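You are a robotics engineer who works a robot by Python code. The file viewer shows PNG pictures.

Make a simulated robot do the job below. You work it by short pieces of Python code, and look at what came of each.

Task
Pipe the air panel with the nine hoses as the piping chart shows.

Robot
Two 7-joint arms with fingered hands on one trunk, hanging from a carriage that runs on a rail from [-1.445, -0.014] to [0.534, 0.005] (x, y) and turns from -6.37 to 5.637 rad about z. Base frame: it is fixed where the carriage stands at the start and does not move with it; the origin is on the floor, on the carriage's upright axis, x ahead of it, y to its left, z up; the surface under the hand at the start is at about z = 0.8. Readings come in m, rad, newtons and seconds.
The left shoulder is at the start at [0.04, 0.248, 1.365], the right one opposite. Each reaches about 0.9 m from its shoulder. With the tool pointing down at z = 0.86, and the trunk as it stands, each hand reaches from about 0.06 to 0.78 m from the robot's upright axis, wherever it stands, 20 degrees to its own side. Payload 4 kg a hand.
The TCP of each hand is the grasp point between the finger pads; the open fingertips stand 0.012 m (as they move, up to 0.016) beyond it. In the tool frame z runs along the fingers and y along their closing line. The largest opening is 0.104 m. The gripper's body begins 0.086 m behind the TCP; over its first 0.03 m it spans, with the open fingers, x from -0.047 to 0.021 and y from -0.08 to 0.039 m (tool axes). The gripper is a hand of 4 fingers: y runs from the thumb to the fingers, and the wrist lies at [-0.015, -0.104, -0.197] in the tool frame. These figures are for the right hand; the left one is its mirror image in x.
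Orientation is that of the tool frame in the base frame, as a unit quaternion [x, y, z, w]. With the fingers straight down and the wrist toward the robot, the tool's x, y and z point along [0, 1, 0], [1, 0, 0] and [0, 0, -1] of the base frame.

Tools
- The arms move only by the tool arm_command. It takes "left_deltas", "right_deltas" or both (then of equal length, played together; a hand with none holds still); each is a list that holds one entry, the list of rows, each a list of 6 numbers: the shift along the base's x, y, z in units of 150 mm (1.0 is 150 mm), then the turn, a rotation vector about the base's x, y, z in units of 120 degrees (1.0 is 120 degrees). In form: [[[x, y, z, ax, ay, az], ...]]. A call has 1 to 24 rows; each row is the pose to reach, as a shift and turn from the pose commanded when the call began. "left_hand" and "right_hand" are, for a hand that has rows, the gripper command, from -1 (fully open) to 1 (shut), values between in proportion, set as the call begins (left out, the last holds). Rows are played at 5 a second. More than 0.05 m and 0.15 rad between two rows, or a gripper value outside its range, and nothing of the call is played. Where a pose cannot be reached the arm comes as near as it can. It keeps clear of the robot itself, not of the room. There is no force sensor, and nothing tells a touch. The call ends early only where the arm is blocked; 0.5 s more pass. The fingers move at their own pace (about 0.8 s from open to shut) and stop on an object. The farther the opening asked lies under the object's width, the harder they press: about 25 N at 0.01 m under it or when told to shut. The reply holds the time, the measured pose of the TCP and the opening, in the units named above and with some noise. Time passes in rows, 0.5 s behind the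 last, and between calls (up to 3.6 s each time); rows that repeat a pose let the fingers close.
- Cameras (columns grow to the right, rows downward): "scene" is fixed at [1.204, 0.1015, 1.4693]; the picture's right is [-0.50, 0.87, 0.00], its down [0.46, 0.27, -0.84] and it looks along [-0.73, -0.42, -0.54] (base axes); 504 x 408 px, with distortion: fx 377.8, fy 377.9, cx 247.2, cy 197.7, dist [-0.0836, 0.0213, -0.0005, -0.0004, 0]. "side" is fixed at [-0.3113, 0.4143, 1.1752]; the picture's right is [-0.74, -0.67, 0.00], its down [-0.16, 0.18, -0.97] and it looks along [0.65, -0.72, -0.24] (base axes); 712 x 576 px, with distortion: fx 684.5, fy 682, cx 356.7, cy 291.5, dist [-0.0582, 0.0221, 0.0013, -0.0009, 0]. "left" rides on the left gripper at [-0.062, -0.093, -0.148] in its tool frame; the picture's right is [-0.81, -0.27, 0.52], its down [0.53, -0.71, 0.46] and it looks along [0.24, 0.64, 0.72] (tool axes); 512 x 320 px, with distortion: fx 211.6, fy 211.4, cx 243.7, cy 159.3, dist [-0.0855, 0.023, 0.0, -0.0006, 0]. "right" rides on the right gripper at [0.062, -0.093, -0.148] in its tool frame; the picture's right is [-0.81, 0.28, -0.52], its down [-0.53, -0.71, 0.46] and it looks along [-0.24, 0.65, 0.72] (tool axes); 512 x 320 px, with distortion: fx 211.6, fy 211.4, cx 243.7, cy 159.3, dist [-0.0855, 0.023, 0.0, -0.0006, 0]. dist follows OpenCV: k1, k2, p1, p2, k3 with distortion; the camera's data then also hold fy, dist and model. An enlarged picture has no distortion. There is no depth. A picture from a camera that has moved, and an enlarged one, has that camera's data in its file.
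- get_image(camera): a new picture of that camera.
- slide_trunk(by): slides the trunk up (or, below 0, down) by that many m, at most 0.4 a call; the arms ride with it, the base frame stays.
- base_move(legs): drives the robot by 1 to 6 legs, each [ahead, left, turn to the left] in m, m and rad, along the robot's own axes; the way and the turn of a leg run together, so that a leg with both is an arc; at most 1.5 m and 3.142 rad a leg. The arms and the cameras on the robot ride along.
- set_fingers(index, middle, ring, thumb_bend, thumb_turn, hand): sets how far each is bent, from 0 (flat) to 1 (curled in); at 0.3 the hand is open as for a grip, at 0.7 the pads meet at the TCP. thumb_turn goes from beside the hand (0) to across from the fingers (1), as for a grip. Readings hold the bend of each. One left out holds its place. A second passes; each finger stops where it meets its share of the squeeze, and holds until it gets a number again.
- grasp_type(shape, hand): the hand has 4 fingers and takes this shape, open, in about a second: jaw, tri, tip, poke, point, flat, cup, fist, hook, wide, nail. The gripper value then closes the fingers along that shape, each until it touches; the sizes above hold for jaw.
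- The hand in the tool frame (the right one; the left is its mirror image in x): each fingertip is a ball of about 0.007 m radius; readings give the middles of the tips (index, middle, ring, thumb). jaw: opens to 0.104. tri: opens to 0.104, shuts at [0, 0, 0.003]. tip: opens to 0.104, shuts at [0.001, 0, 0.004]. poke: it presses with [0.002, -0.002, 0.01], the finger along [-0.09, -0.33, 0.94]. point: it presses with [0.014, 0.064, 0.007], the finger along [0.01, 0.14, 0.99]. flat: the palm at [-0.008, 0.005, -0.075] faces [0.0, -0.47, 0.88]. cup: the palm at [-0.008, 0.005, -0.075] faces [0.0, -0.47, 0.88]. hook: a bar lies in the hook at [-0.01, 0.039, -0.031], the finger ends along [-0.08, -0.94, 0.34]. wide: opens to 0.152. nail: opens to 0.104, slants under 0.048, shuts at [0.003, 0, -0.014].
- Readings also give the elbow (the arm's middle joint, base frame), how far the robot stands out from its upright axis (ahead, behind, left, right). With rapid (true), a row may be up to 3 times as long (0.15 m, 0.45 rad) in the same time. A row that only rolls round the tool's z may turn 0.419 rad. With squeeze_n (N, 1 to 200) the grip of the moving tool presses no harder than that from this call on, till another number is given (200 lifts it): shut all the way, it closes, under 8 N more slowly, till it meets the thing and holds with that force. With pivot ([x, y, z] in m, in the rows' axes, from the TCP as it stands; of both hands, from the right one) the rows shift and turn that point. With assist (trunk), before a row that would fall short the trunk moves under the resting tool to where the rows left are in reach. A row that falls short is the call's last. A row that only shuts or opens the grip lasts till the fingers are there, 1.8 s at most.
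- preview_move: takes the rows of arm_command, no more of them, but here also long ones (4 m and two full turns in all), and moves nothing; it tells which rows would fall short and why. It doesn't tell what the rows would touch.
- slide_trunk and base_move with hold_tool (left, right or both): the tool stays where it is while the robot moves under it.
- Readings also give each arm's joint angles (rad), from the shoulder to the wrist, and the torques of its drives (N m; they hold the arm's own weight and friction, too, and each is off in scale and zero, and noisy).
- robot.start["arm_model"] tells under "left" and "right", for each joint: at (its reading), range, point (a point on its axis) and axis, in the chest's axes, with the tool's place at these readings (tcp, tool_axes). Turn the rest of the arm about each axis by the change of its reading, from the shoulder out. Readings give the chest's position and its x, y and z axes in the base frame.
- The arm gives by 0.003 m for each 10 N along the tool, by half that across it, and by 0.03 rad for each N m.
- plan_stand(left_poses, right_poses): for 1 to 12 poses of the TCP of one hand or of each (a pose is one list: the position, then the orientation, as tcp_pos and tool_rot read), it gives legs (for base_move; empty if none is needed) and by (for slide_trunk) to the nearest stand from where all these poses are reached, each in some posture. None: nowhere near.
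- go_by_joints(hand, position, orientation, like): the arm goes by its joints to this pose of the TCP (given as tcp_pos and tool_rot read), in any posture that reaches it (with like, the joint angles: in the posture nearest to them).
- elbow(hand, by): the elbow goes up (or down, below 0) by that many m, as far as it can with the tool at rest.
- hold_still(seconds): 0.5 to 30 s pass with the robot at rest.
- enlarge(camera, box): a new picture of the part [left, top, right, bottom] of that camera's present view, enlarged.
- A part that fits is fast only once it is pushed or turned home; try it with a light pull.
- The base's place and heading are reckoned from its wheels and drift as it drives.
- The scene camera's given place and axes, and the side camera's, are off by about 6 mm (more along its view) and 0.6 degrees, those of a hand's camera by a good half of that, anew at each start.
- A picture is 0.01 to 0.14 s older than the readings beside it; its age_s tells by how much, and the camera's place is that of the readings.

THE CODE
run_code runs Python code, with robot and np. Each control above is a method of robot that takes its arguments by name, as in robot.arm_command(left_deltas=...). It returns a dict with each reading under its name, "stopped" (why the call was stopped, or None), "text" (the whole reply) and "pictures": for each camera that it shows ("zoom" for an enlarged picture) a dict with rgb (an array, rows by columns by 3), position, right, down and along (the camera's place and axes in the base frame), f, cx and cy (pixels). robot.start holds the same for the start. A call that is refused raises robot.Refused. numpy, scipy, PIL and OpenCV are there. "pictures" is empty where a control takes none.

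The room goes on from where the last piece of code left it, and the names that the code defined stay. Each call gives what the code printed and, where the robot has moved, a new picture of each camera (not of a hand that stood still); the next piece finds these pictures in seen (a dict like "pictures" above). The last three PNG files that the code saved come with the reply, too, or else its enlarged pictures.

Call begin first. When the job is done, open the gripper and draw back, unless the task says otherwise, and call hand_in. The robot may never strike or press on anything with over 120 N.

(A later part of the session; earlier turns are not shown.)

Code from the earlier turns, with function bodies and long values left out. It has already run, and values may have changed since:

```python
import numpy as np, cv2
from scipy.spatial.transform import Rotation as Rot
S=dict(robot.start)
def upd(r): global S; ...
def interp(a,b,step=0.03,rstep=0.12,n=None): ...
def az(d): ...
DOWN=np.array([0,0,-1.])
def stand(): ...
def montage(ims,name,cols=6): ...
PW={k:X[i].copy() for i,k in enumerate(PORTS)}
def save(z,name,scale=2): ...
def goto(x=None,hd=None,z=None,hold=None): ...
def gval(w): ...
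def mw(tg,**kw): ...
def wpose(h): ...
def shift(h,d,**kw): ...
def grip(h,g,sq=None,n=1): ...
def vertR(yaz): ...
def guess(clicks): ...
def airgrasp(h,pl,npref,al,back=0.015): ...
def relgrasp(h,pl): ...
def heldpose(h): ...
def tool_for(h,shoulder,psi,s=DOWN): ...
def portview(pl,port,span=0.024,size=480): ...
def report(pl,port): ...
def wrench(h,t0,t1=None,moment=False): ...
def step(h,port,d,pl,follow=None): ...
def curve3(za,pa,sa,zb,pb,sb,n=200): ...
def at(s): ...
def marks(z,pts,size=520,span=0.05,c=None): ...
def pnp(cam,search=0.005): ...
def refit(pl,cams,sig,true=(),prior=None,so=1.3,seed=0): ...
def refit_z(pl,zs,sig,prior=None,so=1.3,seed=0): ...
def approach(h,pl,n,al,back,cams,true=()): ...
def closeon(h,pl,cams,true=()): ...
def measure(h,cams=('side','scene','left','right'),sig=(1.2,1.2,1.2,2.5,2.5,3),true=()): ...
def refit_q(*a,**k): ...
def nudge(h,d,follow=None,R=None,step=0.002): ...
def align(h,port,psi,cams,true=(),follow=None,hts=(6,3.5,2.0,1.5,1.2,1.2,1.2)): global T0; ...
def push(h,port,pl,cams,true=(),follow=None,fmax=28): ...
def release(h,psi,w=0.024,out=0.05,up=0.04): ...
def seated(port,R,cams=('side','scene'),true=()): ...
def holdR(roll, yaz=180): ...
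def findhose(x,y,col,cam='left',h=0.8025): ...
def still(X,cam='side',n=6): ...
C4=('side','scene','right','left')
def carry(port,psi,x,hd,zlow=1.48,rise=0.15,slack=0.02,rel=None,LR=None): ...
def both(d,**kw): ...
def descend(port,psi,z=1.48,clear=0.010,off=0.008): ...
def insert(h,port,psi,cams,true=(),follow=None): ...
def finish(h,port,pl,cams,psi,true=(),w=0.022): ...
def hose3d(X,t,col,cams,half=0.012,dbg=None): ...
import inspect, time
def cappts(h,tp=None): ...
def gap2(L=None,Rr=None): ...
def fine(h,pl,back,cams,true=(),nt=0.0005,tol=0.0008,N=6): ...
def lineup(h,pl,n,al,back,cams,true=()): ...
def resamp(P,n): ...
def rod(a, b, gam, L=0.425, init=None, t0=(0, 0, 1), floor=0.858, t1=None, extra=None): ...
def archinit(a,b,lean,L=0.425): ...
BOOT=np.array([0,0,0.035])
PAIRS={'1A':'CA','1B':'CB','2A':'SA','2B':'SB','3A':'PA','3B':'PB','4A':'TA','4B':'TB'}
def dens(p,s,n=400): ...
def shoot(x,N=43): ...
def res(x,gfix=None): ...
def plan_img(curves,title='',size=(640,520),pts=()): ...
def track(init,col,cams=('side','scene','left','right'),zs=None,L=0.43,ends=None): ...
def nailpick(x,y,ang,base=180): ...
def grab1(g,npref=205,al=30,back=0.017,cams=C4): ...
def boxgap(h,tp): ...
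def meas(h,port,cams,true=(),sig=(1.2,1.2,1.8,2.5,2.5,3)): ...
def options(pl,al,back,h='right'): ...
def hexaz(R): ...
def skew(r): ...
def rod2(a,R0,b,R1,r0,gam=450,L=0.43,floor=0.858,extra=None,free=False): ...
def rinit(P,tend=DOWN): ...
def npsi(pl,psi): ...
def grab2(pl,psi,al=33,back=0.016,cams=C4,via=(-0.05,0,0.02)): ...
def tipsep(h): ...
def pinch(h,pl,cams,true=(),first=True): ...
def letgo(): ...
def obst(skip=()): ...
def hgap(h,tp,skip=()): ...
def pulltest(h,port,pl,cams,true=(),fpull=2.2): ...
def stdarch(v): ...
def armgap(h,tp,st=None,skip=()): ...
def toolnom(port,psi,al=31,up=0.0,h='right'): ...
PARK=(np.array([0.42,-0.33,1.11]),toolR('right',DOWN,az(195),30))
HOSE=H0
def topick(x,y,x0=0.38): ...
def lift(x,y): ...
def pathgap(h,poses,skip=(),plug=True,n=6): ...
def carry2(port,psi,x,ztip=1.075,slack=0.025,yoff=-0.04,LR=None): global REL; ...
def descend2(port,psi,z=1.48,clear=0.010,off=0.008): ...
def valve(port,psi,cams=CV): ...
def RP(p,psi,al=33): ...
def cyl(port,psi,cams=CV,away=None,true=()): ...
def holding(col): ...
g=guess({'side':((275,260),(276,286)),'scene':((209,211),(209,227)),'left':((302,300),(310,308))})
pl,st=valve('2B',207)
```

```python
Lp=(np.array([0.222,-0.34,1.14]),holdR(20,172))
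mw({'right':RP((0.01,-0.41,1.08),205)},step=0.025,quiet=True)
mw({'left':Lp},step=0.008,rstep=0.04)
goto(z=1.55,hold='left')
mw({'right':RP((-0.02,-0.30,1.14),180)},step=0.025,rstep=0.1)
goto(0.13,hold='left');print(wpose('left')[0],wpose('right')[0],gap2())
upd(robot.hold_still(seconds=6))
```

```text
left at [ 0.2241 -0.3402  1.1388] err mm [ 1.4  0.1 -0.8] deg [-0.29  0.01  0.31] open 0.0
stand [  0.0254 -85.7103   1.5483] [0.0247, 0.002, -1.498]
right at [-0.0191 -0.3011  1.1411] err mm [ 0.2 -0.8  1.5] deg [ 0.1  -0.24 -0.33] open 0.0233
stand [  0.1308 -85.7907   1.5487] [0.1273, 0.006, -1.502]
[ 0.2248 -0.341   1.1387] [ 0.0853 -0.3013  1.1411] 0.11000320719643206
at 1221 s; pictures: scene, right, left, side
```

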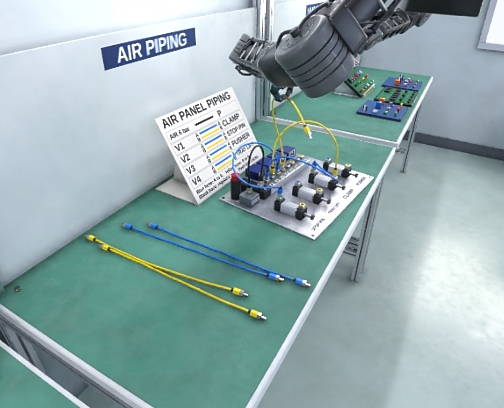

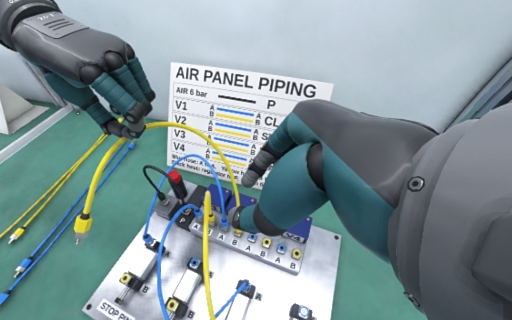

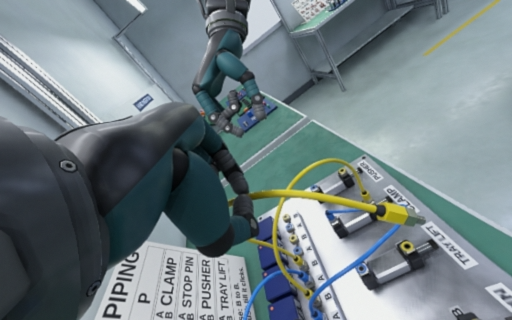

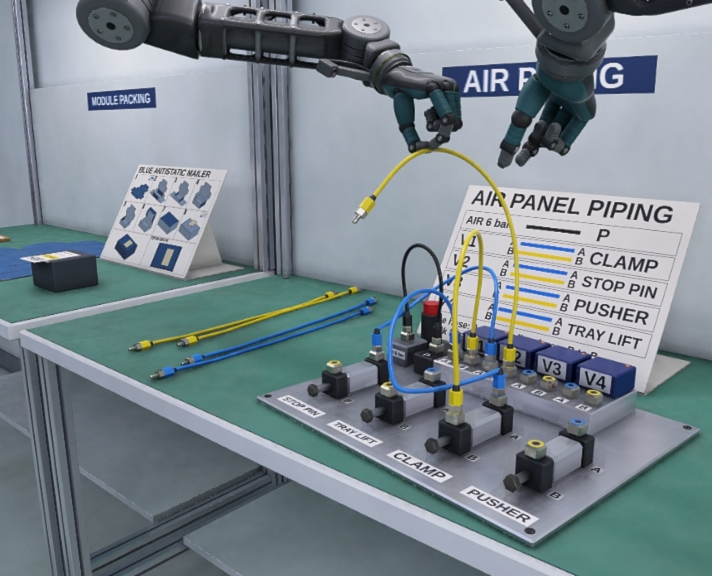

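```python
def options(pl,al,back,h='right'):
    s=pl[1].as_matrix()[:,2];Rd=Rot.align_vectors([DOWN],[s])[0]
    for k in range(6):
        n=pl[1].apply(az(60*k));nd=Rd.apply(n);psi=np.degrees(np.arctan2(nd[1],nd[0]))%360
        if (h=='right' and not 90<psi<260): continue
        gp=airgrasp(h,pl,n,al,back);print('psi %.0f gap %.3f'%(psi,gap2(None,gp[:2])),armgap(h,gp[:2]),hgap(h,gp[:2]),hgap(h,(gp[0]+gp[2]*0.035,gp[1])))
g=guess({'side':((375,194),(353,222)),'scene':((305,123),(310,138)),'right':((86,214),(78,244))})
still(g[0])
pl=refit(g,C4,(3,3,3,5,5,25));montage(pl[2],'a.png',4)
options(pl,33,0.017)
```

```text
guess [ 0.2767 -0.2364  1.0538] [ 0.3233  0.5568 -0.7651] 0.045802015337350455 [0.0012 0.0017 0.0014 0.0016 0.0029 0.0022]
motion px 0
plug [ 0.274  -0.2429  1.0613] axis [ 0.2624  0.6172 -0.7417] [('side', 39.9, [-0.1, -0.1]), ('scene', 40.3, [0.0, 0.0]), ('right', 29.9, [1.0, -0.5]), ('left', 38.6, [-0.9, -1.6])]
psi 92 gap -0.020 ('err 0.032 margin 0.00 forearm 206 hose1B', [-0.1, -0.4, -0.8, 1.5, -0.6, -2.0, 2.3]) {'hose1B': (101, 2), 'hose1A': (115, 0), 'hoseP': (162, 0)} {'hose1B': (119, 2), 'hose1A': (142, 0), 'hoseP': (197, 0)}
psi 212 gap 0.025 ('err 0.000 margin 0.84 forearm 85 hose1B', [0.3, 0.5, -1.1, 1.7, 1.4, -0.7, 0.5]) {'hose1B': (34, 13), 'hose1A': (87, 11), 'hoseP': (102, 13)} {'hose1B': (4, 13), 'hose1A': (67, 11), 'hoseP': (99, 8)}
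psi 152 gap 0.030 ('err 0.000 margin 0.55 forearm 180 hose1B', [-0.1, 0.1, -0.9, 2.0, 0.0, -1.4, 1.9]) {'hose1B': (56, 13), 'hose1A': (106, 8), 'hoseP': (140, 2)} {'hose1B': (49, 13), 'hose1A': (107, 0), 'hoseP': (162, 1)}
at 1222 s; pictures: scene, side, a.png
```

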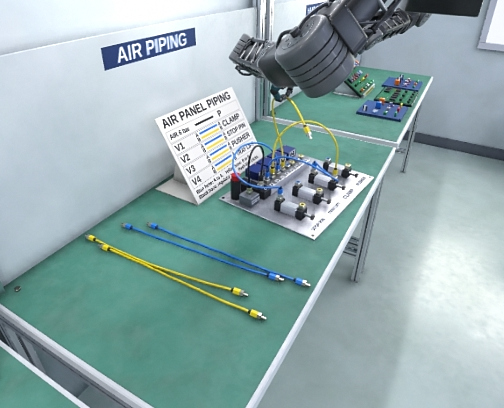

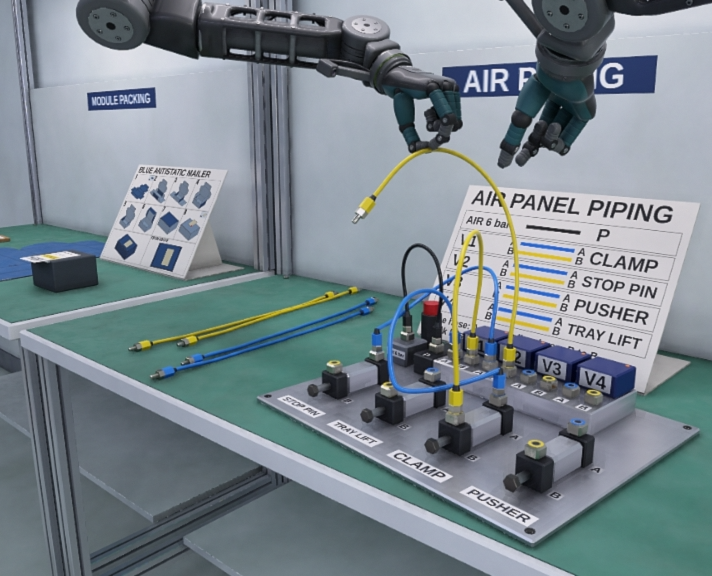

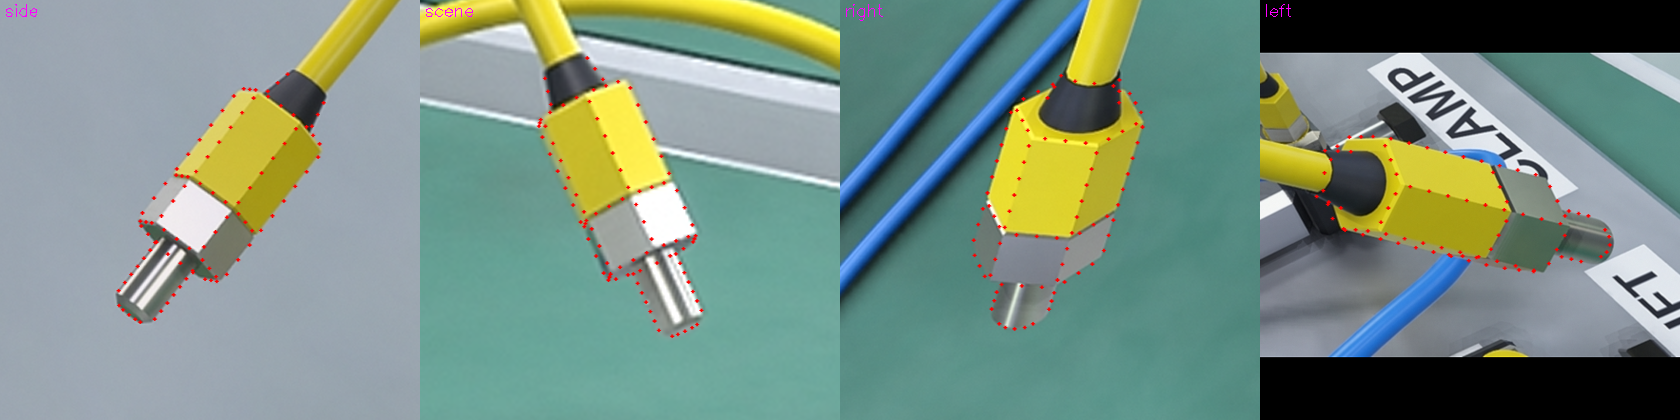

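```python
def gapopen(Rr):
    k=(S['left_fingertips'],S['left_shape']);S['left_fingertips']=[[0.0004,0.0593,0.0018],[0.0083,-0.0042,-0.0475],[0.0251,-0.007,-0.0561],[-0.0003,-0.0592,0.0021]];S['left_shape']='tip'
    g=gap2(None,Rr);S['left_fingertips'],S['left_shape']=k;return g
def waycheck(pl,psi,via,al=33,back=0.017):
    gp=airgrasp('right',pl,npsi(pl,psi),al,back);pre=gp[0]+gp[2]*0.035;W=[wpose('right'),(pre+via,gp[1]),(pre,gp[1]),gp[:2]]
    g=min(gap2(None,t) for A,B in zip(W[:-1],W[1:]) for t in interp(A,B,n=6));pg=pathgap('right',W,plug=False);go=gapopen(gp[:2])
    print('hands',round(g,3),'open',round(go,3),'hoses',pg,armgap('right',W[1]));return g>0.015 and go>0.004 and pg[0]>5
via=np.array([-0.04,0.02,0.02])
if waycheck(pl,152,via):
    pl,ok=grab2(pl,152,33,0.017,via=via)
    if ok: i1=list(pl[2]);montage(i1+letgo(),'a.png',4)
```

```text
hands 0.03 open 0.03 hoses (49, 'hose1B', 'part', 13, 'leg', 1) ('err 0.000 margin 0.28 forearm 214 hose1B', [-0.3, 0.3, -0.9, 2.2, 0.1, -1.4, 1.8])
gap 0.0301305562939975 0.04940807098086143
right at [ 0.2326 -0.2377  1.0776] err mm [-4.1  1.1 -0.2] deg [-0.27 -0.17  0.25] open 0.024
plug [ 0.2743 -0.2428  1.0615] axis [ 0.2709  0.6195 -0.7368] [('side', 31.3, [-0.0, 0.0]), ('scene', 40.6, [-0.0, 0.1]), ('right', 23.6, [-0.4, 1.7]), ('left', 38.5, [-0.9, -1.4])]
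plug [ 0.2742 -0.2428  1.0615] axis [ 0.2645  0.6162 -0.7419] [('side', 40.9, [0.0, 0.0]), ('scene', 38.2, [-0.1, 0.0]), ('right', 18.0, [0.5, 1.8]), ('left', 37.5, [-0.4, -1.2])]
plug [ 0.2744 -0.2429  1.0615] axis [ 0.2683  0.6137 -0.7425] [('side', 39.4, [-0.1, -0.0]), ('scene', 35.6, [-0.0, 0.0]), ('right', 15.5, [0.8, 2.2]), ('left', 28.9, [-0.3, -1.3])]
pinch centre rel. shoulder: back 17.3 n 1.0 y 0.6 | alpha 32.5 skew 0.2 roll 0.3
right open 0.0081 [[0.0013, 0.0116, 0.0046], [-0.0001, -0.0121, 0.0024]] dev [-0.2 -0.1  0.1]
right open 0.0065 [[0.001, 0.0104, 0.0035], [-0.0001, -0.0121, 0.0024]] dev [0. 0. 0.]
right open 0.0064 [[0.001, 0.0104, 0.0035], [0.0006, -0.0121, 0.0026]] dev [0. 0. 0.]
plug [ 0.2744 -0.2433  1.0609] axis [ 0.2717  0.6188 -0.7371] [('side', 25.7, [-0.0, -0.0]), ('scene', 35.3, [-0.0, 0.0]), ('right', 4.6, [0.5, 0.0]), ('left', 26.3, [-0.3, -1.2])]
pinch centre rel. shoulder: back 17.5 n 1.5 y -2.8 | alpha 32.5 skew -0.2 roll 3.3
OK
left open 0.0497 [[-0.0009, 0.0325, -0.0131], [0.0001, -0.0325, -0.0129]] dev [0.  0.  0.1]
at 1236 s; pictures: scene, right, left, side, a.png
```

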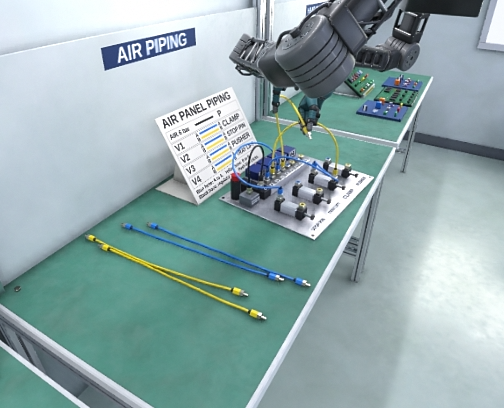

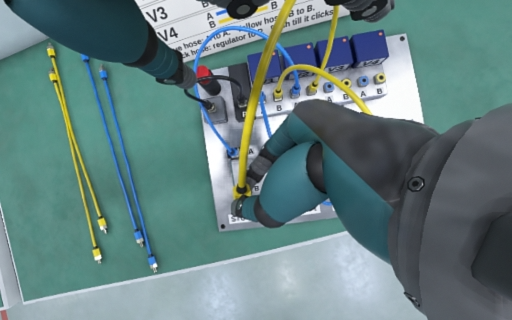

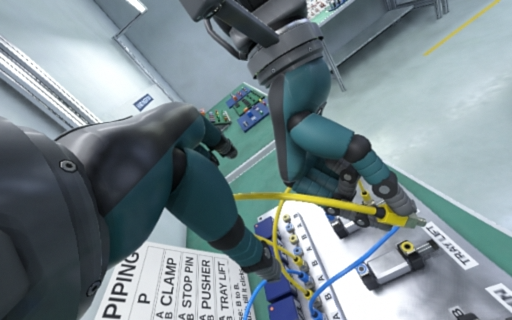

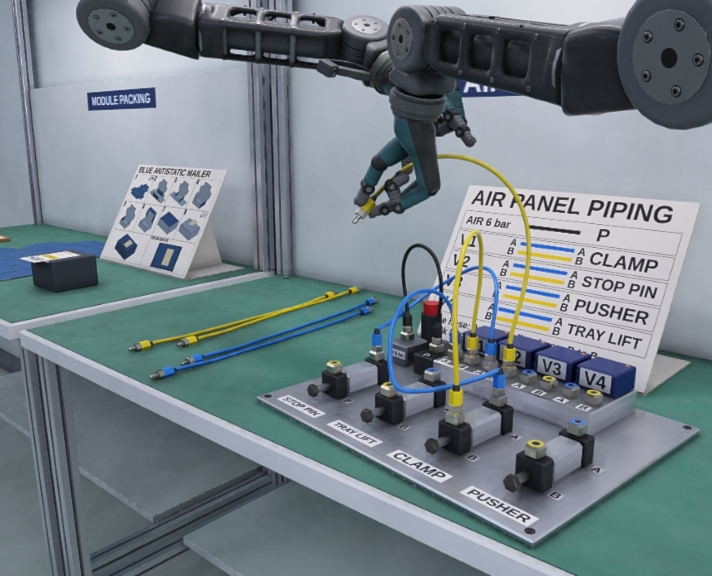

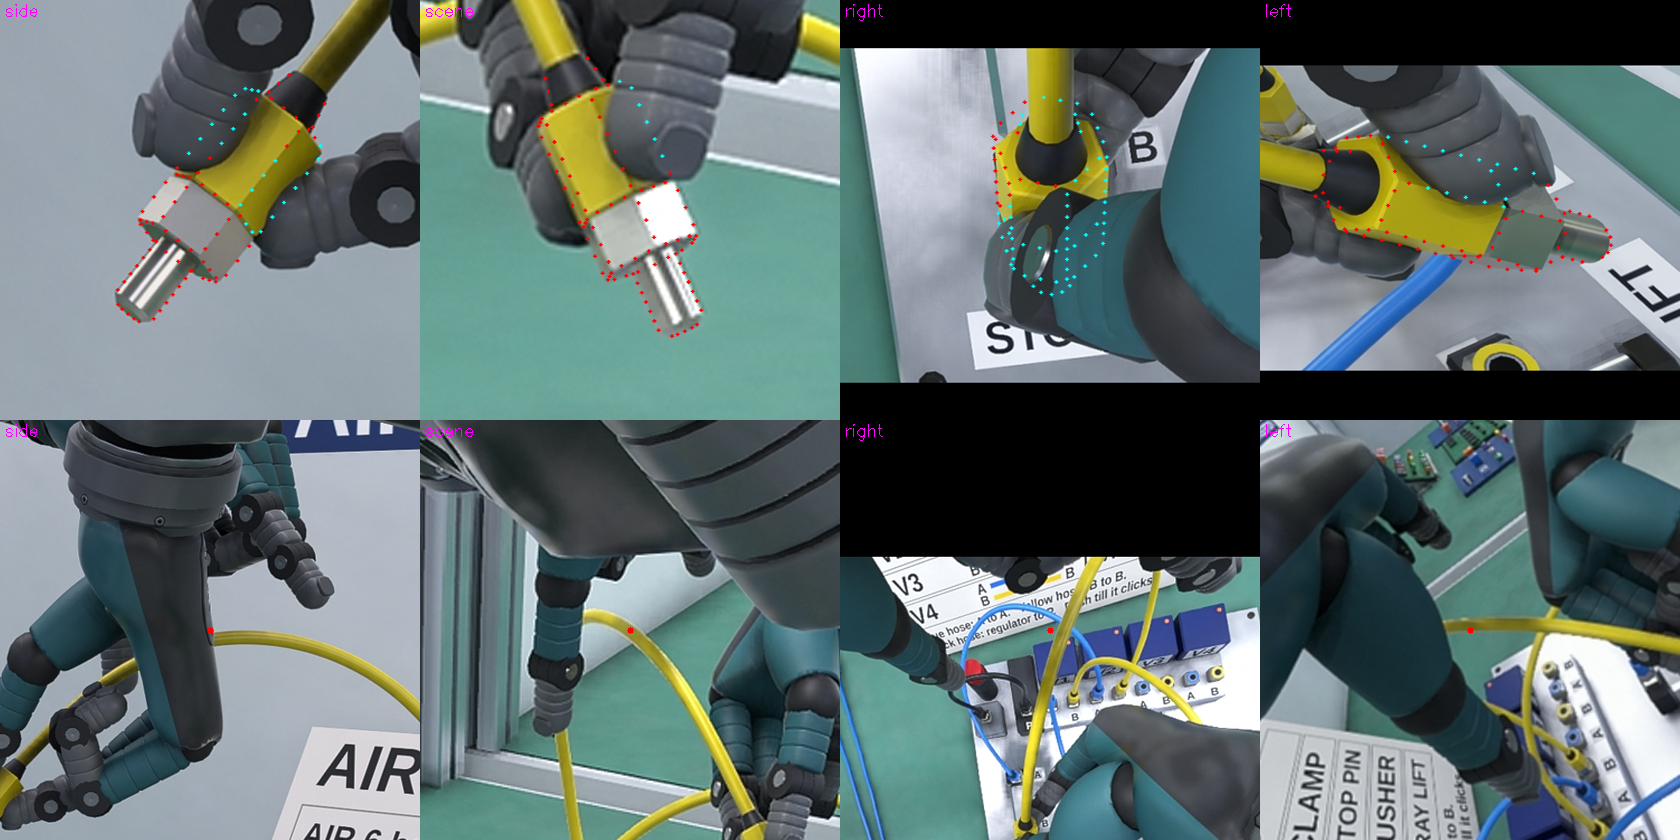

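```python
shift('left',[0.0,-0.01,0.07],step=0.012,quiet=True);grip('left',gval(0.03),200,n=3)
LO=(np.array([0.41,-0.40,1.20]),holdR(10,180))
print(min(gap2(t) for t in interp(wpose('left'),LO,n=8)))
mw({'left':LO},step=0.025,quiet=True)
t1=tool_for('right',np.array([0.305,-0.235,0.99]),135)
print(pathgap('right',[wpose('right'),t1]),armgap('right',t1))
mw({'right':t1},step=0.010,rstep=0.05,quiet=True)
goto(0.26,z=1.50,hold='both')
t2=tool_for('right',PW['SB']+[0,0,0.07],125);t3=tool_for('right',PW['SB']+[0,0,0.022],125);print(armgap('right',t3),pathgap('right',[wpose('right'),t2,t3]))
mw({'right':t2},step=0.008,rstep=0.05,quiet=True)
mw({'right':t3,'left':(LO[0]+[0,0.02,-0.05],LO[1])},step=0.008,hold=1)
pl=measure('right',sig=(2,2,2,3,3,4));report(pl,'SB')
montage(portview(pl,'SB',size=420),'a.png',4)
```

```text
left open 0.0268 [[-0.0003, 0.0207, 0.0045], [-0.0006, -0.0227, 0.0027]] dev [ 0.   0.1 -0.4]
0.042457535403072844
(62, 'hose1B', 'part', 13, 'leg', 0) ('err 0.000 margin 0.23 forearm 221 hose1B', [-0.3, -0.2, -1.1, 1.4, -1.2, -1.4, 2.4])
stand [  0.2588 -85.7907   1.4998] [0.2572, 0.0022, -1.496]
('err 0.000 margin 0.40 forearm 186 hose1A', [-0.4, -0.0, -1.0, 1.5, -1.3, -1.3, 2.6]) (44, 'hose1A', 'part', 8, 'leg', 1)
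right at [ 0.3092 -0.2269  0.8961] err mm [ 0.2 -0.2 -0.3] deg [ 0.02 -0.47  0.05] open 0.0059
left at [ 0.411  -0.3791  1.1502] err mm [0.3 1.2 0.6] deg [ 0.25 -0.18  0.06] open 0.0268
plug [ 0.3112 -0.2308  0.8764] axis [ 0.0167  0.0097 -0.9998] [('side', 12.6, [-0.0, 0.0]), ('scene', 16.8, [-0.1, -0.0]), ('left', 12.2, [1.0, -1.7]), ('right', 7.0, [0.7, 0.6])]
== tip-port mm x 2.04 y 0.33 z 9.24 | tilt x 1.0 y 0.6 deg | shoulder gap 21.24
at 1254 s; pictures: scene, right, left, side, a.png
```

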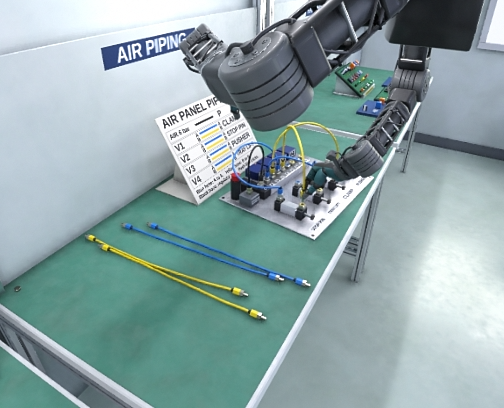

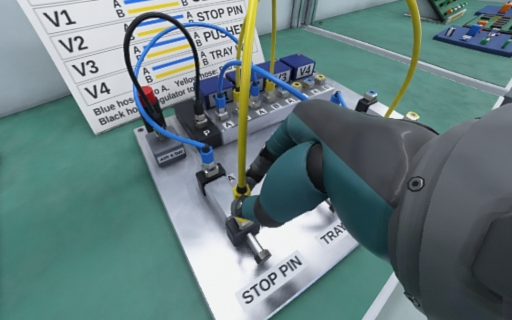

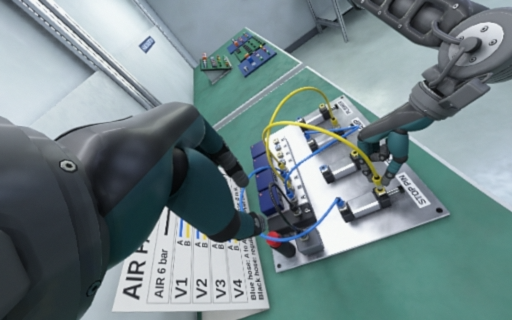

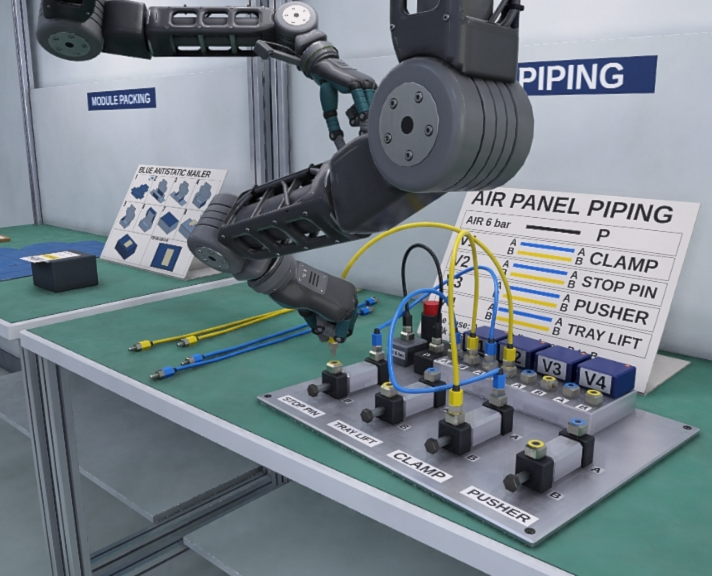

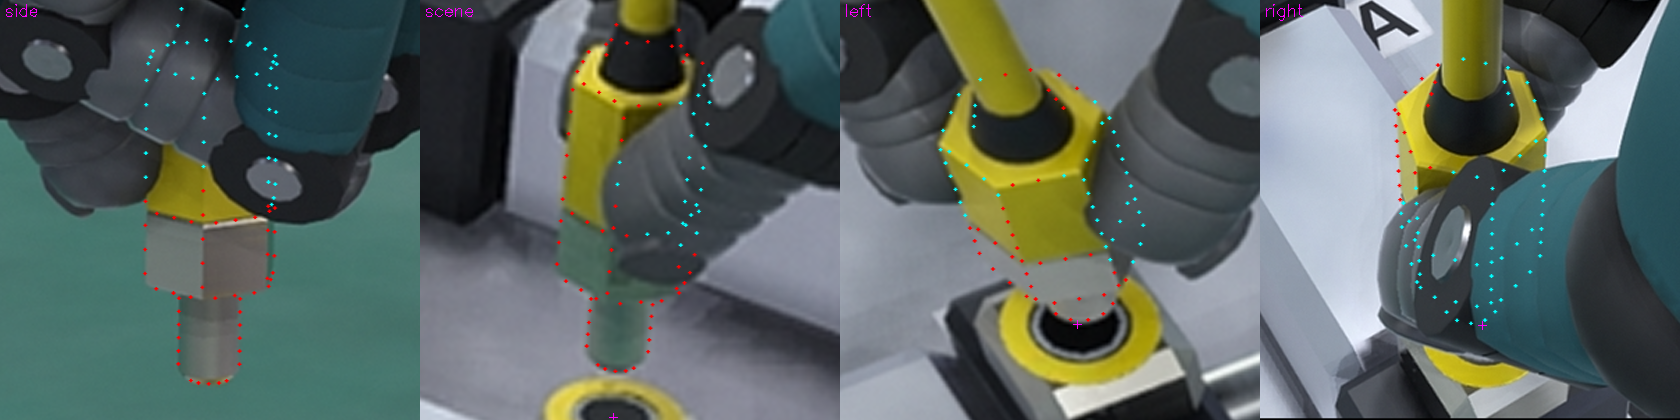

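```python
pl,st=cyl('SB',125,away=115)
```

```text
tip  0.02  1.05   6.24 tilt -0.3  0.6  [('side', 12.2, [-0.0, 0.0]), ('scene', 17.9, [-0.1, -0.0]), ('left', 13.1, [1.0, -2.0])]
   tip -0.60 -0.79   4.55 tilt  0.2  0.2  [('side', 12.2, [-0.0, 0.0]), ('scene', 16.2, [-0.1, -0.0]), ('left', 12.1, [1.0, -1.7])]
   tip  0.47  0.72   1.10 tilt  0.0  0.2  [('side', 11.9, [-0.0, 0.0]), ('scene', 18.3, [-0.1, -0.0]), ('left', 14.0, [0.5, -1.7])]
   tip -0.36  0.12   2.05 tilt  0.2 -0.0  [('side', 11.3, [-0.0, 0.0]), ('scene', 19.4, [-0.0, -0.0]), ('left', 13.3, [0.5, -1.8])]
cmd [ 0.3 -0.1 -4. ] moved [ 0.1 -0.2 -1.9] F [-0.5  0.   0.4]   tip  0.11  0.11  -1.79 tilt -0.4  1.9  [('side', 9.7, [0.0, -0.0]), ('scene', 16.8, [-0.0, 0.1]), ('left', 14.8, [0.3, -1.8])]
cmd [-0.1 -0.1 -2.5] moved [-0.6  0.2 -1.9] F [-0.2 -0.1  2.1]   tip -0.50  0.44  -2.92 tilt -1.4  2.1  [('side', 8.9, [0.0, 0.0]), ('scene', 17.7, [-0.0, 0.0]), ('left', 15.8, [0.6, -1.5])]
cmd [-0.1  0.4 -3. ] moved [ 1.1  0.3 -2.6] F [-0.7 -1.1  3. ]   tip -0.34  0.30  -5.43 tilt -0.6  1.4  [('side', 8.7, [-0.0, 0.1]), ('scene', 17.6, [-0.0, -0.1]), ('left', 14.3, [0.3, -1.7])]
cmd [ 0.   0.3 -3. ] moved [-1.3 -0.4 -2.8] F [-0.9 -0.5  7.9]   tip -0.64  0.37  -6.86 tilt -1.9  2.0  [('side', 6.6, [0.0, 0.0]), ('scene', 17.8, [-0.0, 0.0]), ('left', 14.8, [0.5, -1.5])]
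cmd [-0.2  0.4 -3. ] moved [ 0.7 -0.1  0.1] F [-1.4 -0.7 11.2]   tip -0.61  0.26  -7.81 tilt -2.6  2.0  [('side', 7.6, [0.0, -0.0]), ('scene', 17.7, [0.0, 0.0]), ('left', 14.4, [0.4, -1.7])]
cmd [-0.5  0.5 -3. ] moved [ 0.2  0.5 -3.7] F [-1.4 -0.9  9.5]   tip -0.52  0.31 -11.65 tilt -0.8  0.3  [('side', 7.8, [-0.0, 0.1]), ('scene', 17.0, [-0.0, -0.0]), ('left', 13.4, [0.2, -1.6])]
home
seat F [-1.9  0.6 14.7]   tip -0.50  0.26 -12.11 tilt -1.0  0.5  [('side', 7.0, [0.0, 0.0]), ('scene', 16.6, [-0.0, 0.0]), ('left', 12.8, [0.6, -1.5])]
up 6.0 F [ 0.8 -1.6  1.5]; up 1.9 F [ 0.4 -1.  -5.9]; 
   tip -0.02  0.34 -11.98 tilt  0.7  0.6  [('side', 9.8, [-0.0, 0.1]), ('scene', 17.8, [-0.0, -0.1]), ('left', 13.4, [0.7, -1.1])]
   tip  0.04  0.43 -11.88 tilt  1.2  0.9  [('side', 7.4, [-0.0, 0.1]), ('scene', 15.9, [-0.0, -0.0]), ('left', 11.9, [1.0, -1.2])]
reseat F [-1.4  0.4  5.3] HELD
held
final F [-1.3 -0.6  9. ]   tip  0.03  0.41 -11.93 tilt  1.2  1.1  [('side', 7.0, [0.0, 0.0]), ('scene', 15.1, [-0.0, -0.0]), ('left', 12.5, [0.9, -1.1])]
right open 0.024 [[-0.0003, 0.0179, 0.0039], [0.0002, -0.0189, 0.0024]] dev [-0.4  0.7 -2.1]
SB gap 0.14 plug [ 0.3091 -0.2306  0.8553] axis [-0.0009  0.0038 -1.    ] [('side', 26.5, [-0.0, 0.0]), ('scene', 23.5, [-0.0, -0.0]), ('left', 27.0, [0.5, -1.0])]
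at 1272 s; pictures: scene, right, side, a.png
```

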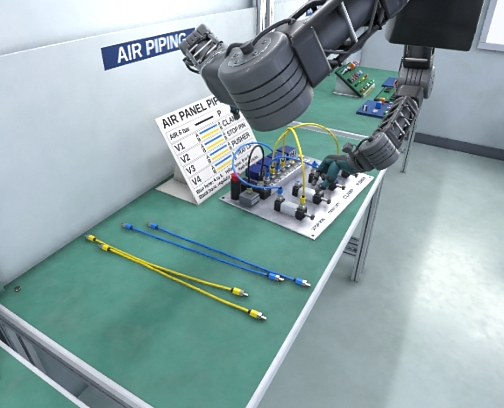

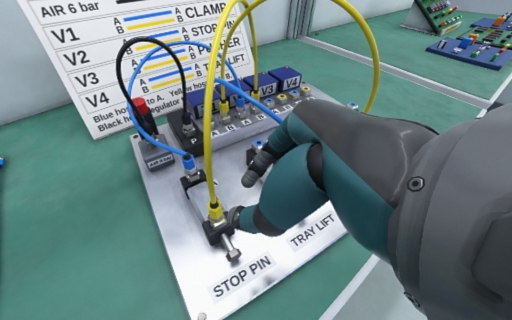

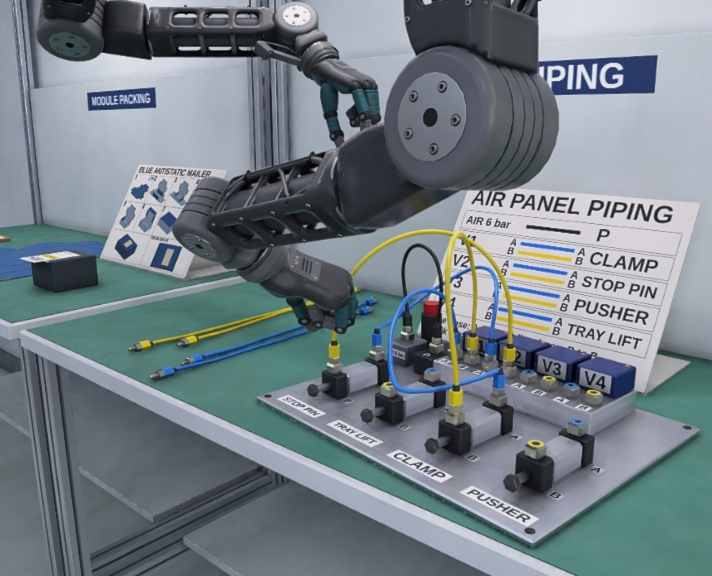

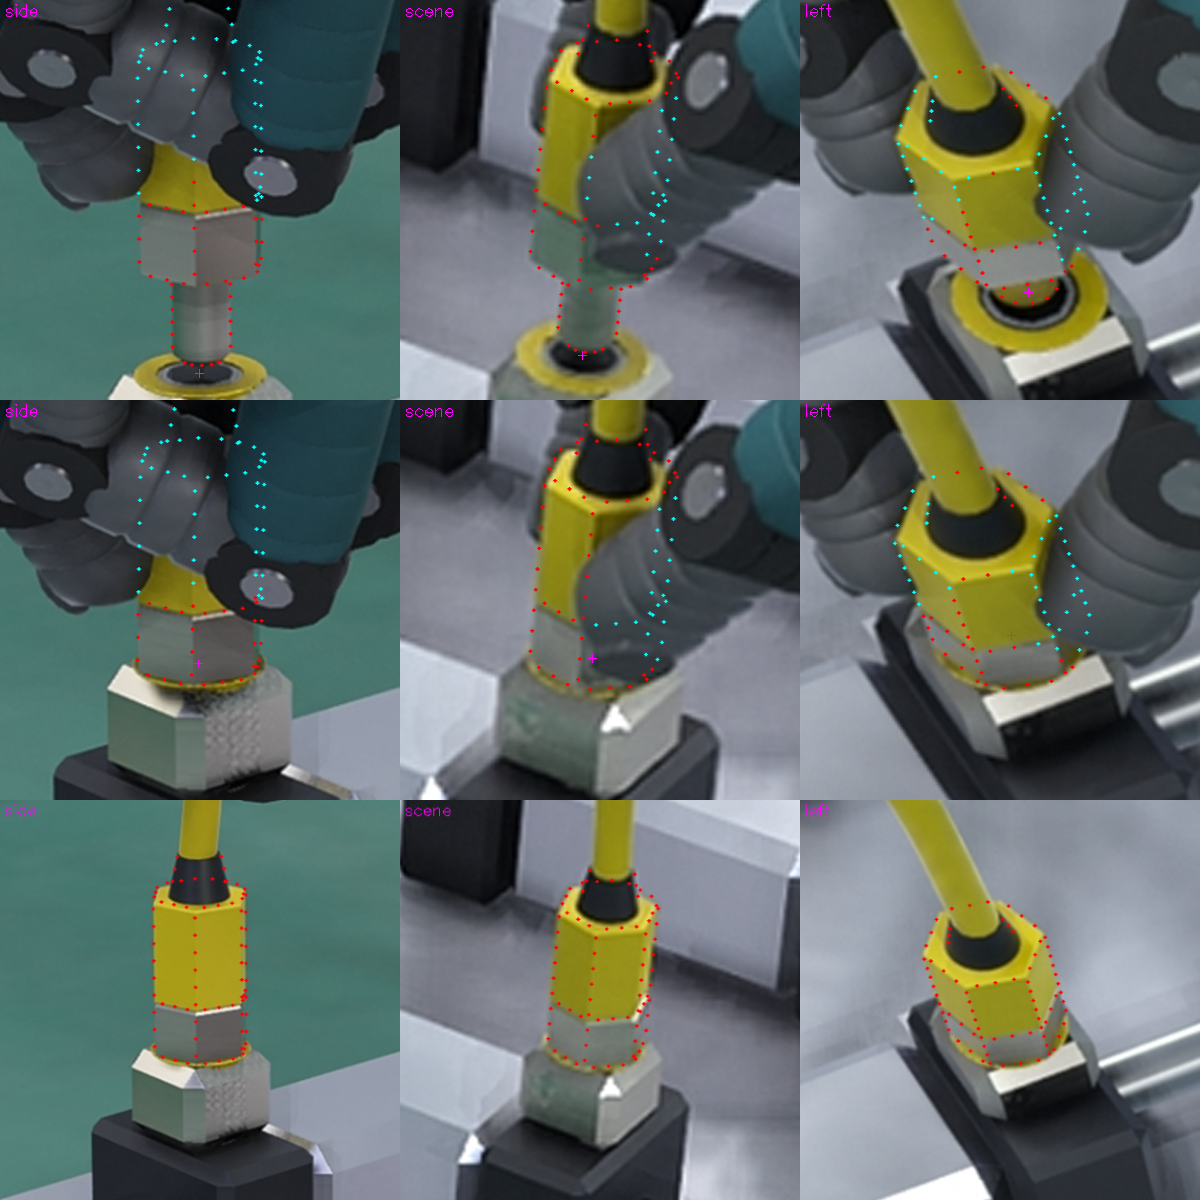

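```python
shift('right',[-0.005,0.015,0.02],step=0.012,quiet=True);goto(z=1.635)
HOSE['2B']=stdarch('2B')
T=(PARK[0]+[stand()[0]-0.38,0,0.135],PARK[1]);print(pathgap('right',[wpose('right'),(wpose('right')[0]+[0,-0.02,0.09],wpose('right')[1]),T],plug=False))
mw({'left':(np.array([0.52,-0.40,1.25]),vertR(182))},step=0.03,quiet=True)
shift('right',[0,-0.02,0.09],step=0.025,quiet=True)
mw({'right':T},step=0.03,rstep=0.1,quiet=True)
ims=[]
for k in('1B','2B'):
    P,im=track(HOSE[k],'B');HOSE[k]=P;ims+=im[:4];print(k,np.round(P[::4],3).tolist())
montage(ims,'b.png',len(im))
topick(0.587,-0.305)
```

```text
stand [  0.2593 -85.7907   1.6341] [0.2572, 0.0022, -1.496]
(86, 'hose2B', 'part', 0, 'leg', 0)
1B [[0.19, -0.393, 0.888], [0.187, -0.387, 0.959], [0.178, -0.351, 1.019], [0.153, -0.29, 1.046], [0.125, -0.23, 1.022], [0.102, -0.202, 0.961], [0.091, -0.204, 0.89]]
2B [[0.125, -0.385, 0.888], [0.133, -0.381, 0.96], [0.165, -0.357, 1.018], [0.217, -0.314, 1.038], [0.268, -0.271, 1.014], [0.3, -0.24, 0.959], [0.31, -0.231, 0.889]]
stand [  0.2593 -85.7964   1.6341] [0.2572, 0.0022, -1.496]
left open 0.0176 [[-0.0027, 0.015, -0.0146], [-0.0032, -0.0162, -0.0161]] dev [0.1 0.  0. ]
stand [  0.3812 -85.0317   1.5   ] [0.3811, 0.0031, -1.486]
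left at [ 0.5899 -0.3048  0.8596] err mm [0.2 0.5 0. ] deg [-0.16  0.16  0.16] open 0.0179
at 1291 s; pictures: scene, right, left, side, b.png, a.png
```

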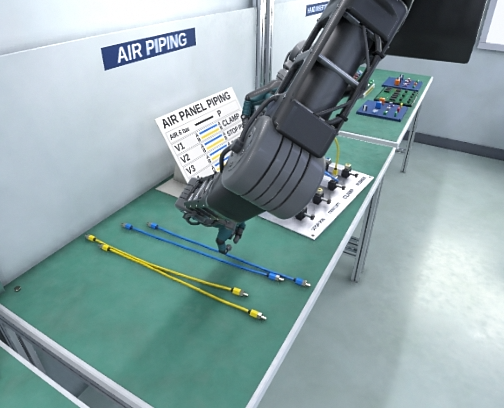

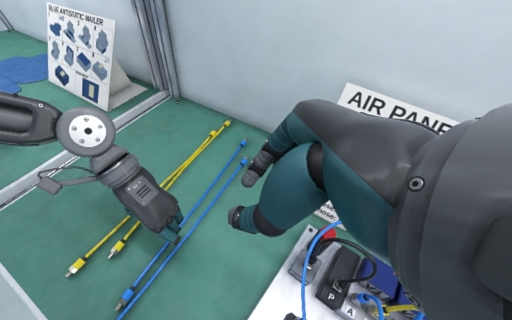

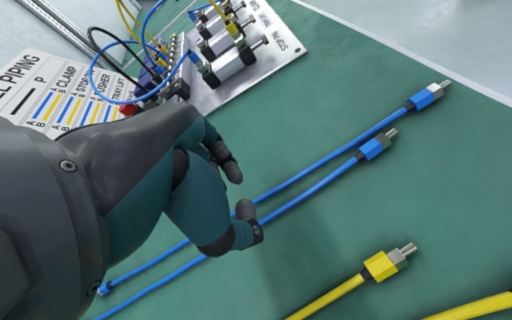

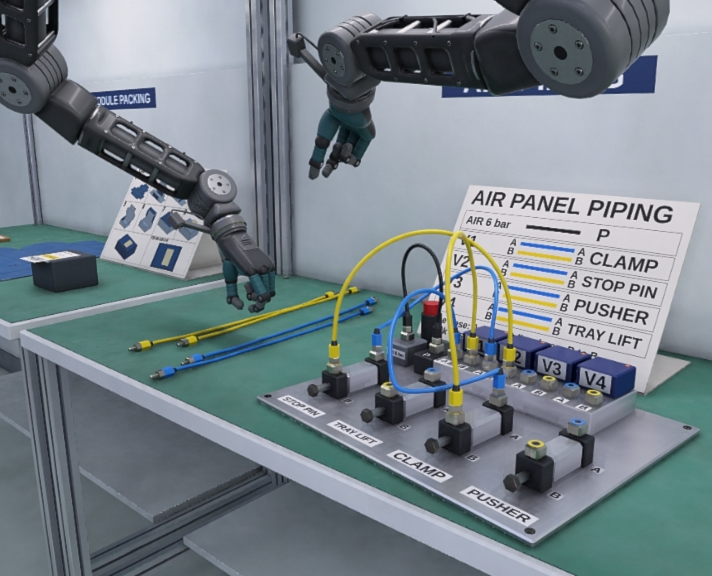

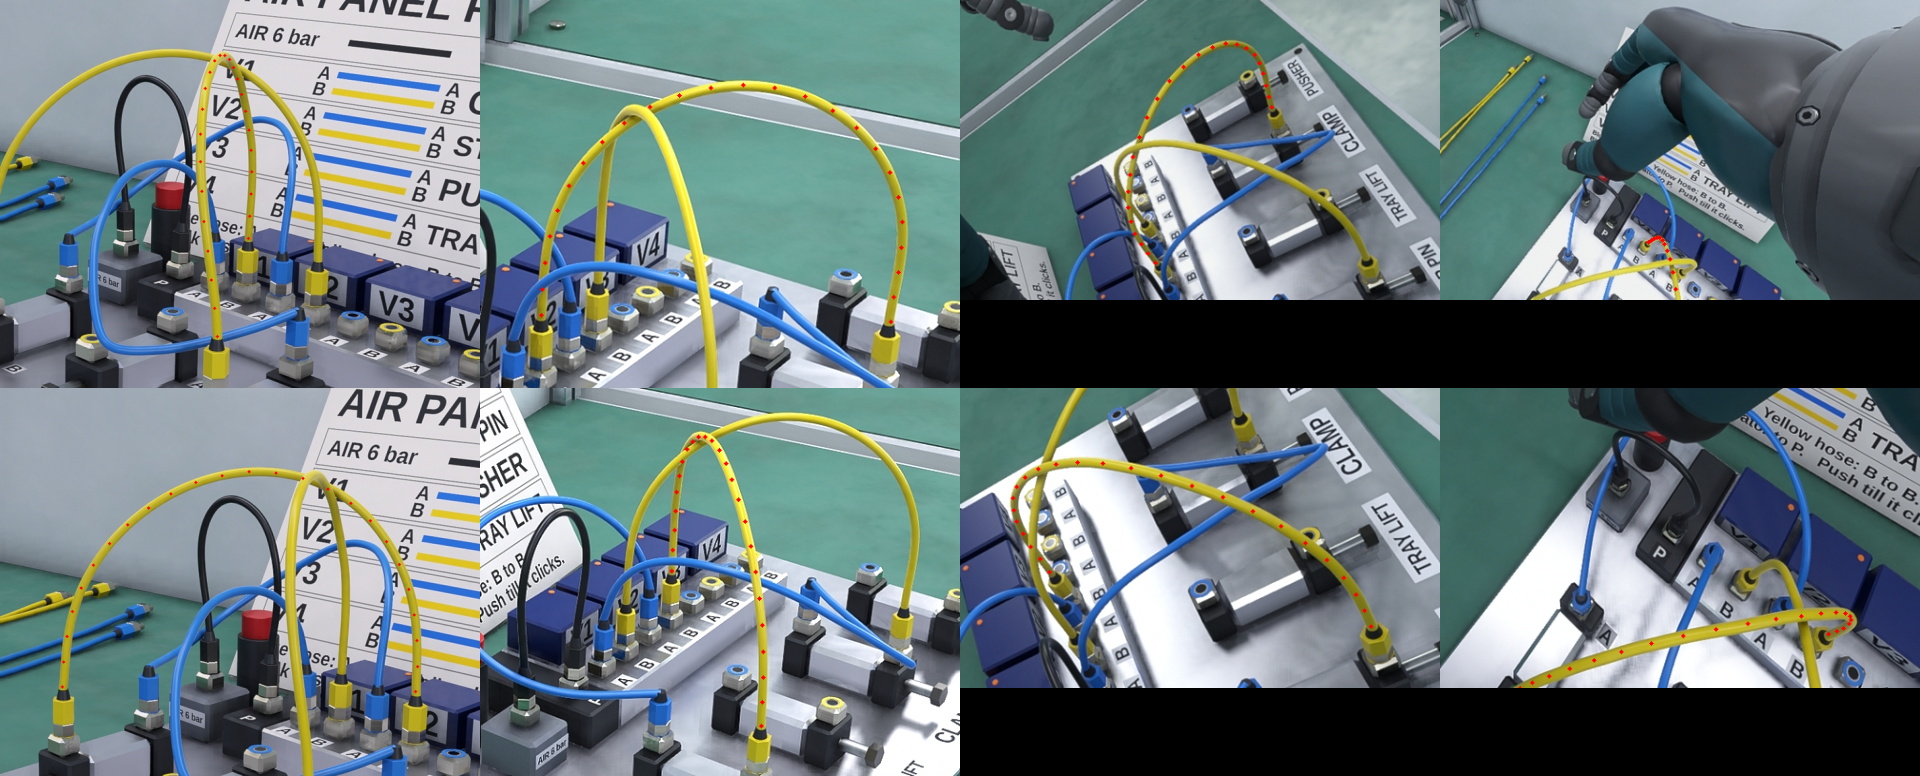

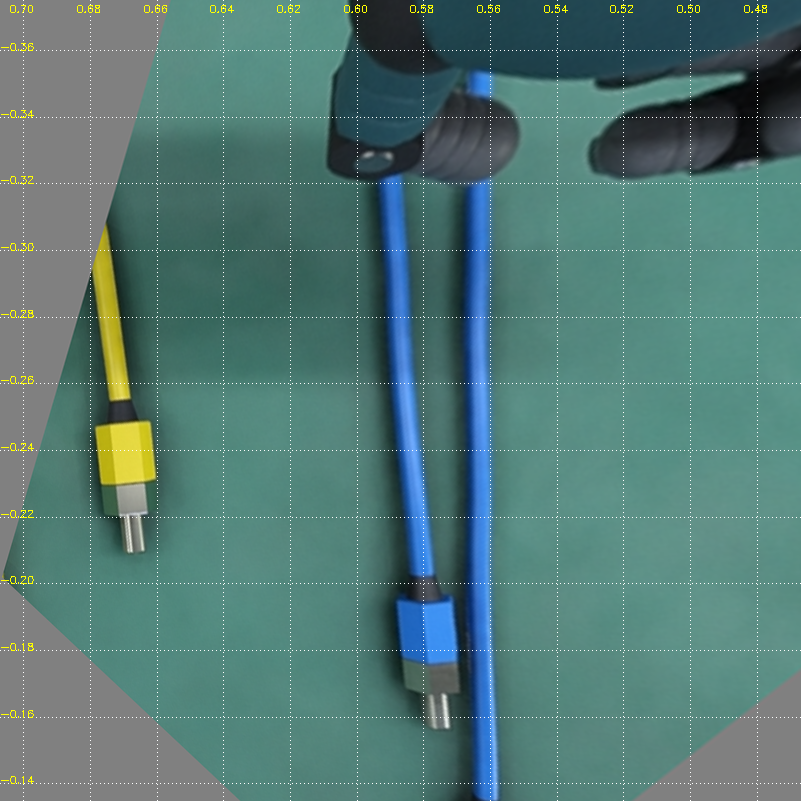

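```python
def repel(skip=(),port_skip=(),k=3e3):
    O,ro,nm=obst(skip);m=np.array([not(n.startswith('plug') and n[4:] in port_skip) for n in nm]);O=O[m];ro=ro[m]
    def ex(P):
        n=len(P);W=np.zeros((3*(n-1),n))
        for i in range(n-1):
            for j,t in enumerate((0,1/3,2/3)): W[3*i+j,i]=1-t;W[3*i+j,i+1]=t
        Q=W@P;d=Q[:,None]-O[None];D=np.linalg.norm(d,axis=2);pen=np.clip(ro[None]+0.007-D,0,None)
        return 0.5*k*(pen**2).sum(),W.T@(-k*(pen[:,:,None]*d/D[:,:,None]).sum(1))
    return ex
def fall(v,side,clamp='v'):
    a,b=PW[v]+BOOT,PW[PAIRS[v]]+BOOT
    if clamp=='c': a,b=b,a
    ex=repel((),(v,PAIRS[v]));nn=np.cross(PW[PAIRS[v]]-PW[v],[0,0,1]);nn/=np.linalg.norm(nn)*side
    P,e=rod(a,b,100,0.43,init=archinit(a,b,0,0.43))
    for it in range(60):
        P0=P.copy()
        def ex2(Q):
            e,g=ex(Q);d=Q-P0;return e+0.5*25*(d**2).sum()-(Q@nn).sum()*(1.0 if it<10 else 0),g+25*d-nn*(1.0 if it<10 else 0)
        P,e=rod(a,b,450,0.43,init=P,extra=ex2)
        if it>12 and np.abs(P-P0).max()<3e-4: break
    return P
t0=time.time();Pp=fall('3A',1);Pm_=fall('3A',-1);print(time.time()-t0);print(np.round(Pp[::2],3).tolist());print(np.round(Pm_[::2],3).tolist())
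cs=[(P,(0,80,255) if k[-1]=='A' else (230,180,0)) for k,P in HOSE.items()]
save(plan_img(cs+[(Pp,(200,0,200)),(Pm_,(0,180,0)),(stdarch('3B'),(150,150,150))],size=(900,730)),'a.png',1)
H0=dict(HOSE)
for nm_,P in(('+',Pp),('-',Pm_)):
    HOSE['3A']=P
    for port,psis in(('3B',(180,195,210,225)),('4A',(180,195,210)),('4B',(180,195,210)),('PB',(135,165)),('TA',(105,120,135,150,165)),('TB',(120,135,150,165))):
        print(nm_,port,[(psi,list(hgap('right',toolnom(port,psi,33)).items())[:2]) for psi in psis])
HOSE=H0
```

```text
7.465416193008423
[[0.093, -0.381, 0.888], [0.101, -0.374, 0.927], [0.121, -0.351, 0.955], [0.142, -0.318, 0.966], [0.155, -0.28, 0.959], [0.151, -0.245, 0.94], [0.13, -0.22, 0.915], [0.097, -0.212, 0.894], [0.058, -0.218, 0.882], [0.021, -0.236, 0.88], [-0.012, -0.258, 0.886]]
[[0.093, -0.381, 0.888], [0.085, -0.391, 0.927], [0.061, -0.413, 0.951], [0.029, -0.436, 0.957], [-0.007, -0.451, 0.947], [-0.041, -0.45, 0.924], [-0.066, -0.431, 0.898], [-0.077, -0.398, 0.878], [-0.073, -0.358, 0.869], [-0.059, -0.32, 0.872], [-0.039, -0.286, 0.883]]
+ 3B [(180, [('hose3A', (30, 0)), ('plug2B', (50, 0))]), (195, [('hose3A', (26, 0)), ('plug2B', (46, 0))]), (210, [('hose3A', (21, 0)), ('plug2B', (41, 0))]), (225, [('hose3A', (16, 1)), ('plug2B', (37, 0))])]
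+ 4A [(180, [('hose3A', (57, 5)), ('plugCA', (72, 4))]), (195, [('hose3A', (53, 0)), ('plugCA', (76, 3))]), (210, [('hose3A', (49, 0)), ('plug2B', (73, 0))])]
+ 4B [(180, [('hose3A', (48, 5)), ('plugCA', (93, 3))]), (195, [('hose3A', (56, 5)), ('plugCA', (97, 3))]), (210, [('hose3A', (67, 5)), ('plugCA', (102, 3))])]
+ PB [(135, [('hose3A', (46, 0)), ('plugCB', (84, 3))]), (165, [('hose3A', (36, 1)), ('plugCB', (94, 3))])]
+ TA [(105, [('hose3A', (-17, 12)), ('hose1A', (-16, 5))]), (120, [('hose3A', (-17, 12)), ('hose1A', (-8, 5))]), (135, [('hose3A', (-13, 12)), ('hose1A', (1, 5))]), (150, [('hose3A', (-11, 12)), ('hose1B', (-7, 15))]), (165, [('hose1B', (-35, 15)), ('hose3A', (-15, 5))])]
+ TB [(120, [('hose1A', (-9, 6)), ('hose3A', (16, 2))]), (135, [('hose1A', (-5, 10)), ('hose3A', (5, 8))]), (150, [('hose3A', (-5, 8)), ('hose1A', (1, 10))]), (165, [('hose3A', (-8, 8)), ('hose1A', (2, 4))])]
- 3B [(180, [('hose3A', (16, 12)), ('plug2B', (50, 0))]), (195, [('hose3A', (5, 12)), ('plug2B', (46, 0))]), (210, [('hose3A', (-5, 12)), ('plug2B', (41, 0))]), (225, [('hose3A', (-10, 12)), ('plug2B', (37, 0))])]
- 4A [(180, [('hose3A', (29, 13)), ('plugCA', (72, 4))]), (195, [('hose3A', (14, 13)), ('plugCA', (76, 3))]), (210, [('hose3A', (2, 13)), ('plug2B', (73, 0))])]
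- 4B [(180, [('hose3A', (15, 11)), ('plugCA', (93, 3))]), (195, [('hose3A', (13, 11)), ('plugCA', (97, 3))]), (210, [('hose3A', (3, 13)), ('plugCA', (102, 3))])]
- PB [(135, [('hose3A', (56, 1)), ('plugCB', (84, 3))]), (165, [('hose3A', (45, 1)), ('plugCB', (94, 3))])]
- TA [(105, [('hose1A', (-16, 5)), ('hose2B', (12, 16))]), (120, [('hose1A', (-8, 5)), ('hose2B', (30, 16))]), (135, [('hose1A', (1, 5)), ('hose1B', (23, 15))]), (150, [('hose1B', (-7, 15)), ('hose1A', (11, 5))]), (165, [('hose1B', (-35, 15)), ('hose1A', (21, 5))])]
- TB [(120, [('hose1A', (-9, 6)), ('hose1B', (33, 14))]), (135, [('hose1A', (-5, 10)), ('hose1B', (18, 13))]), (150, [('hose1A', (1, 10)), ('hose1B', (7, 13))]), (165, [('hose1A', (2, 4)), ('hose1B', (4, 13))])]
at 1291 s; pictures: a.png
```

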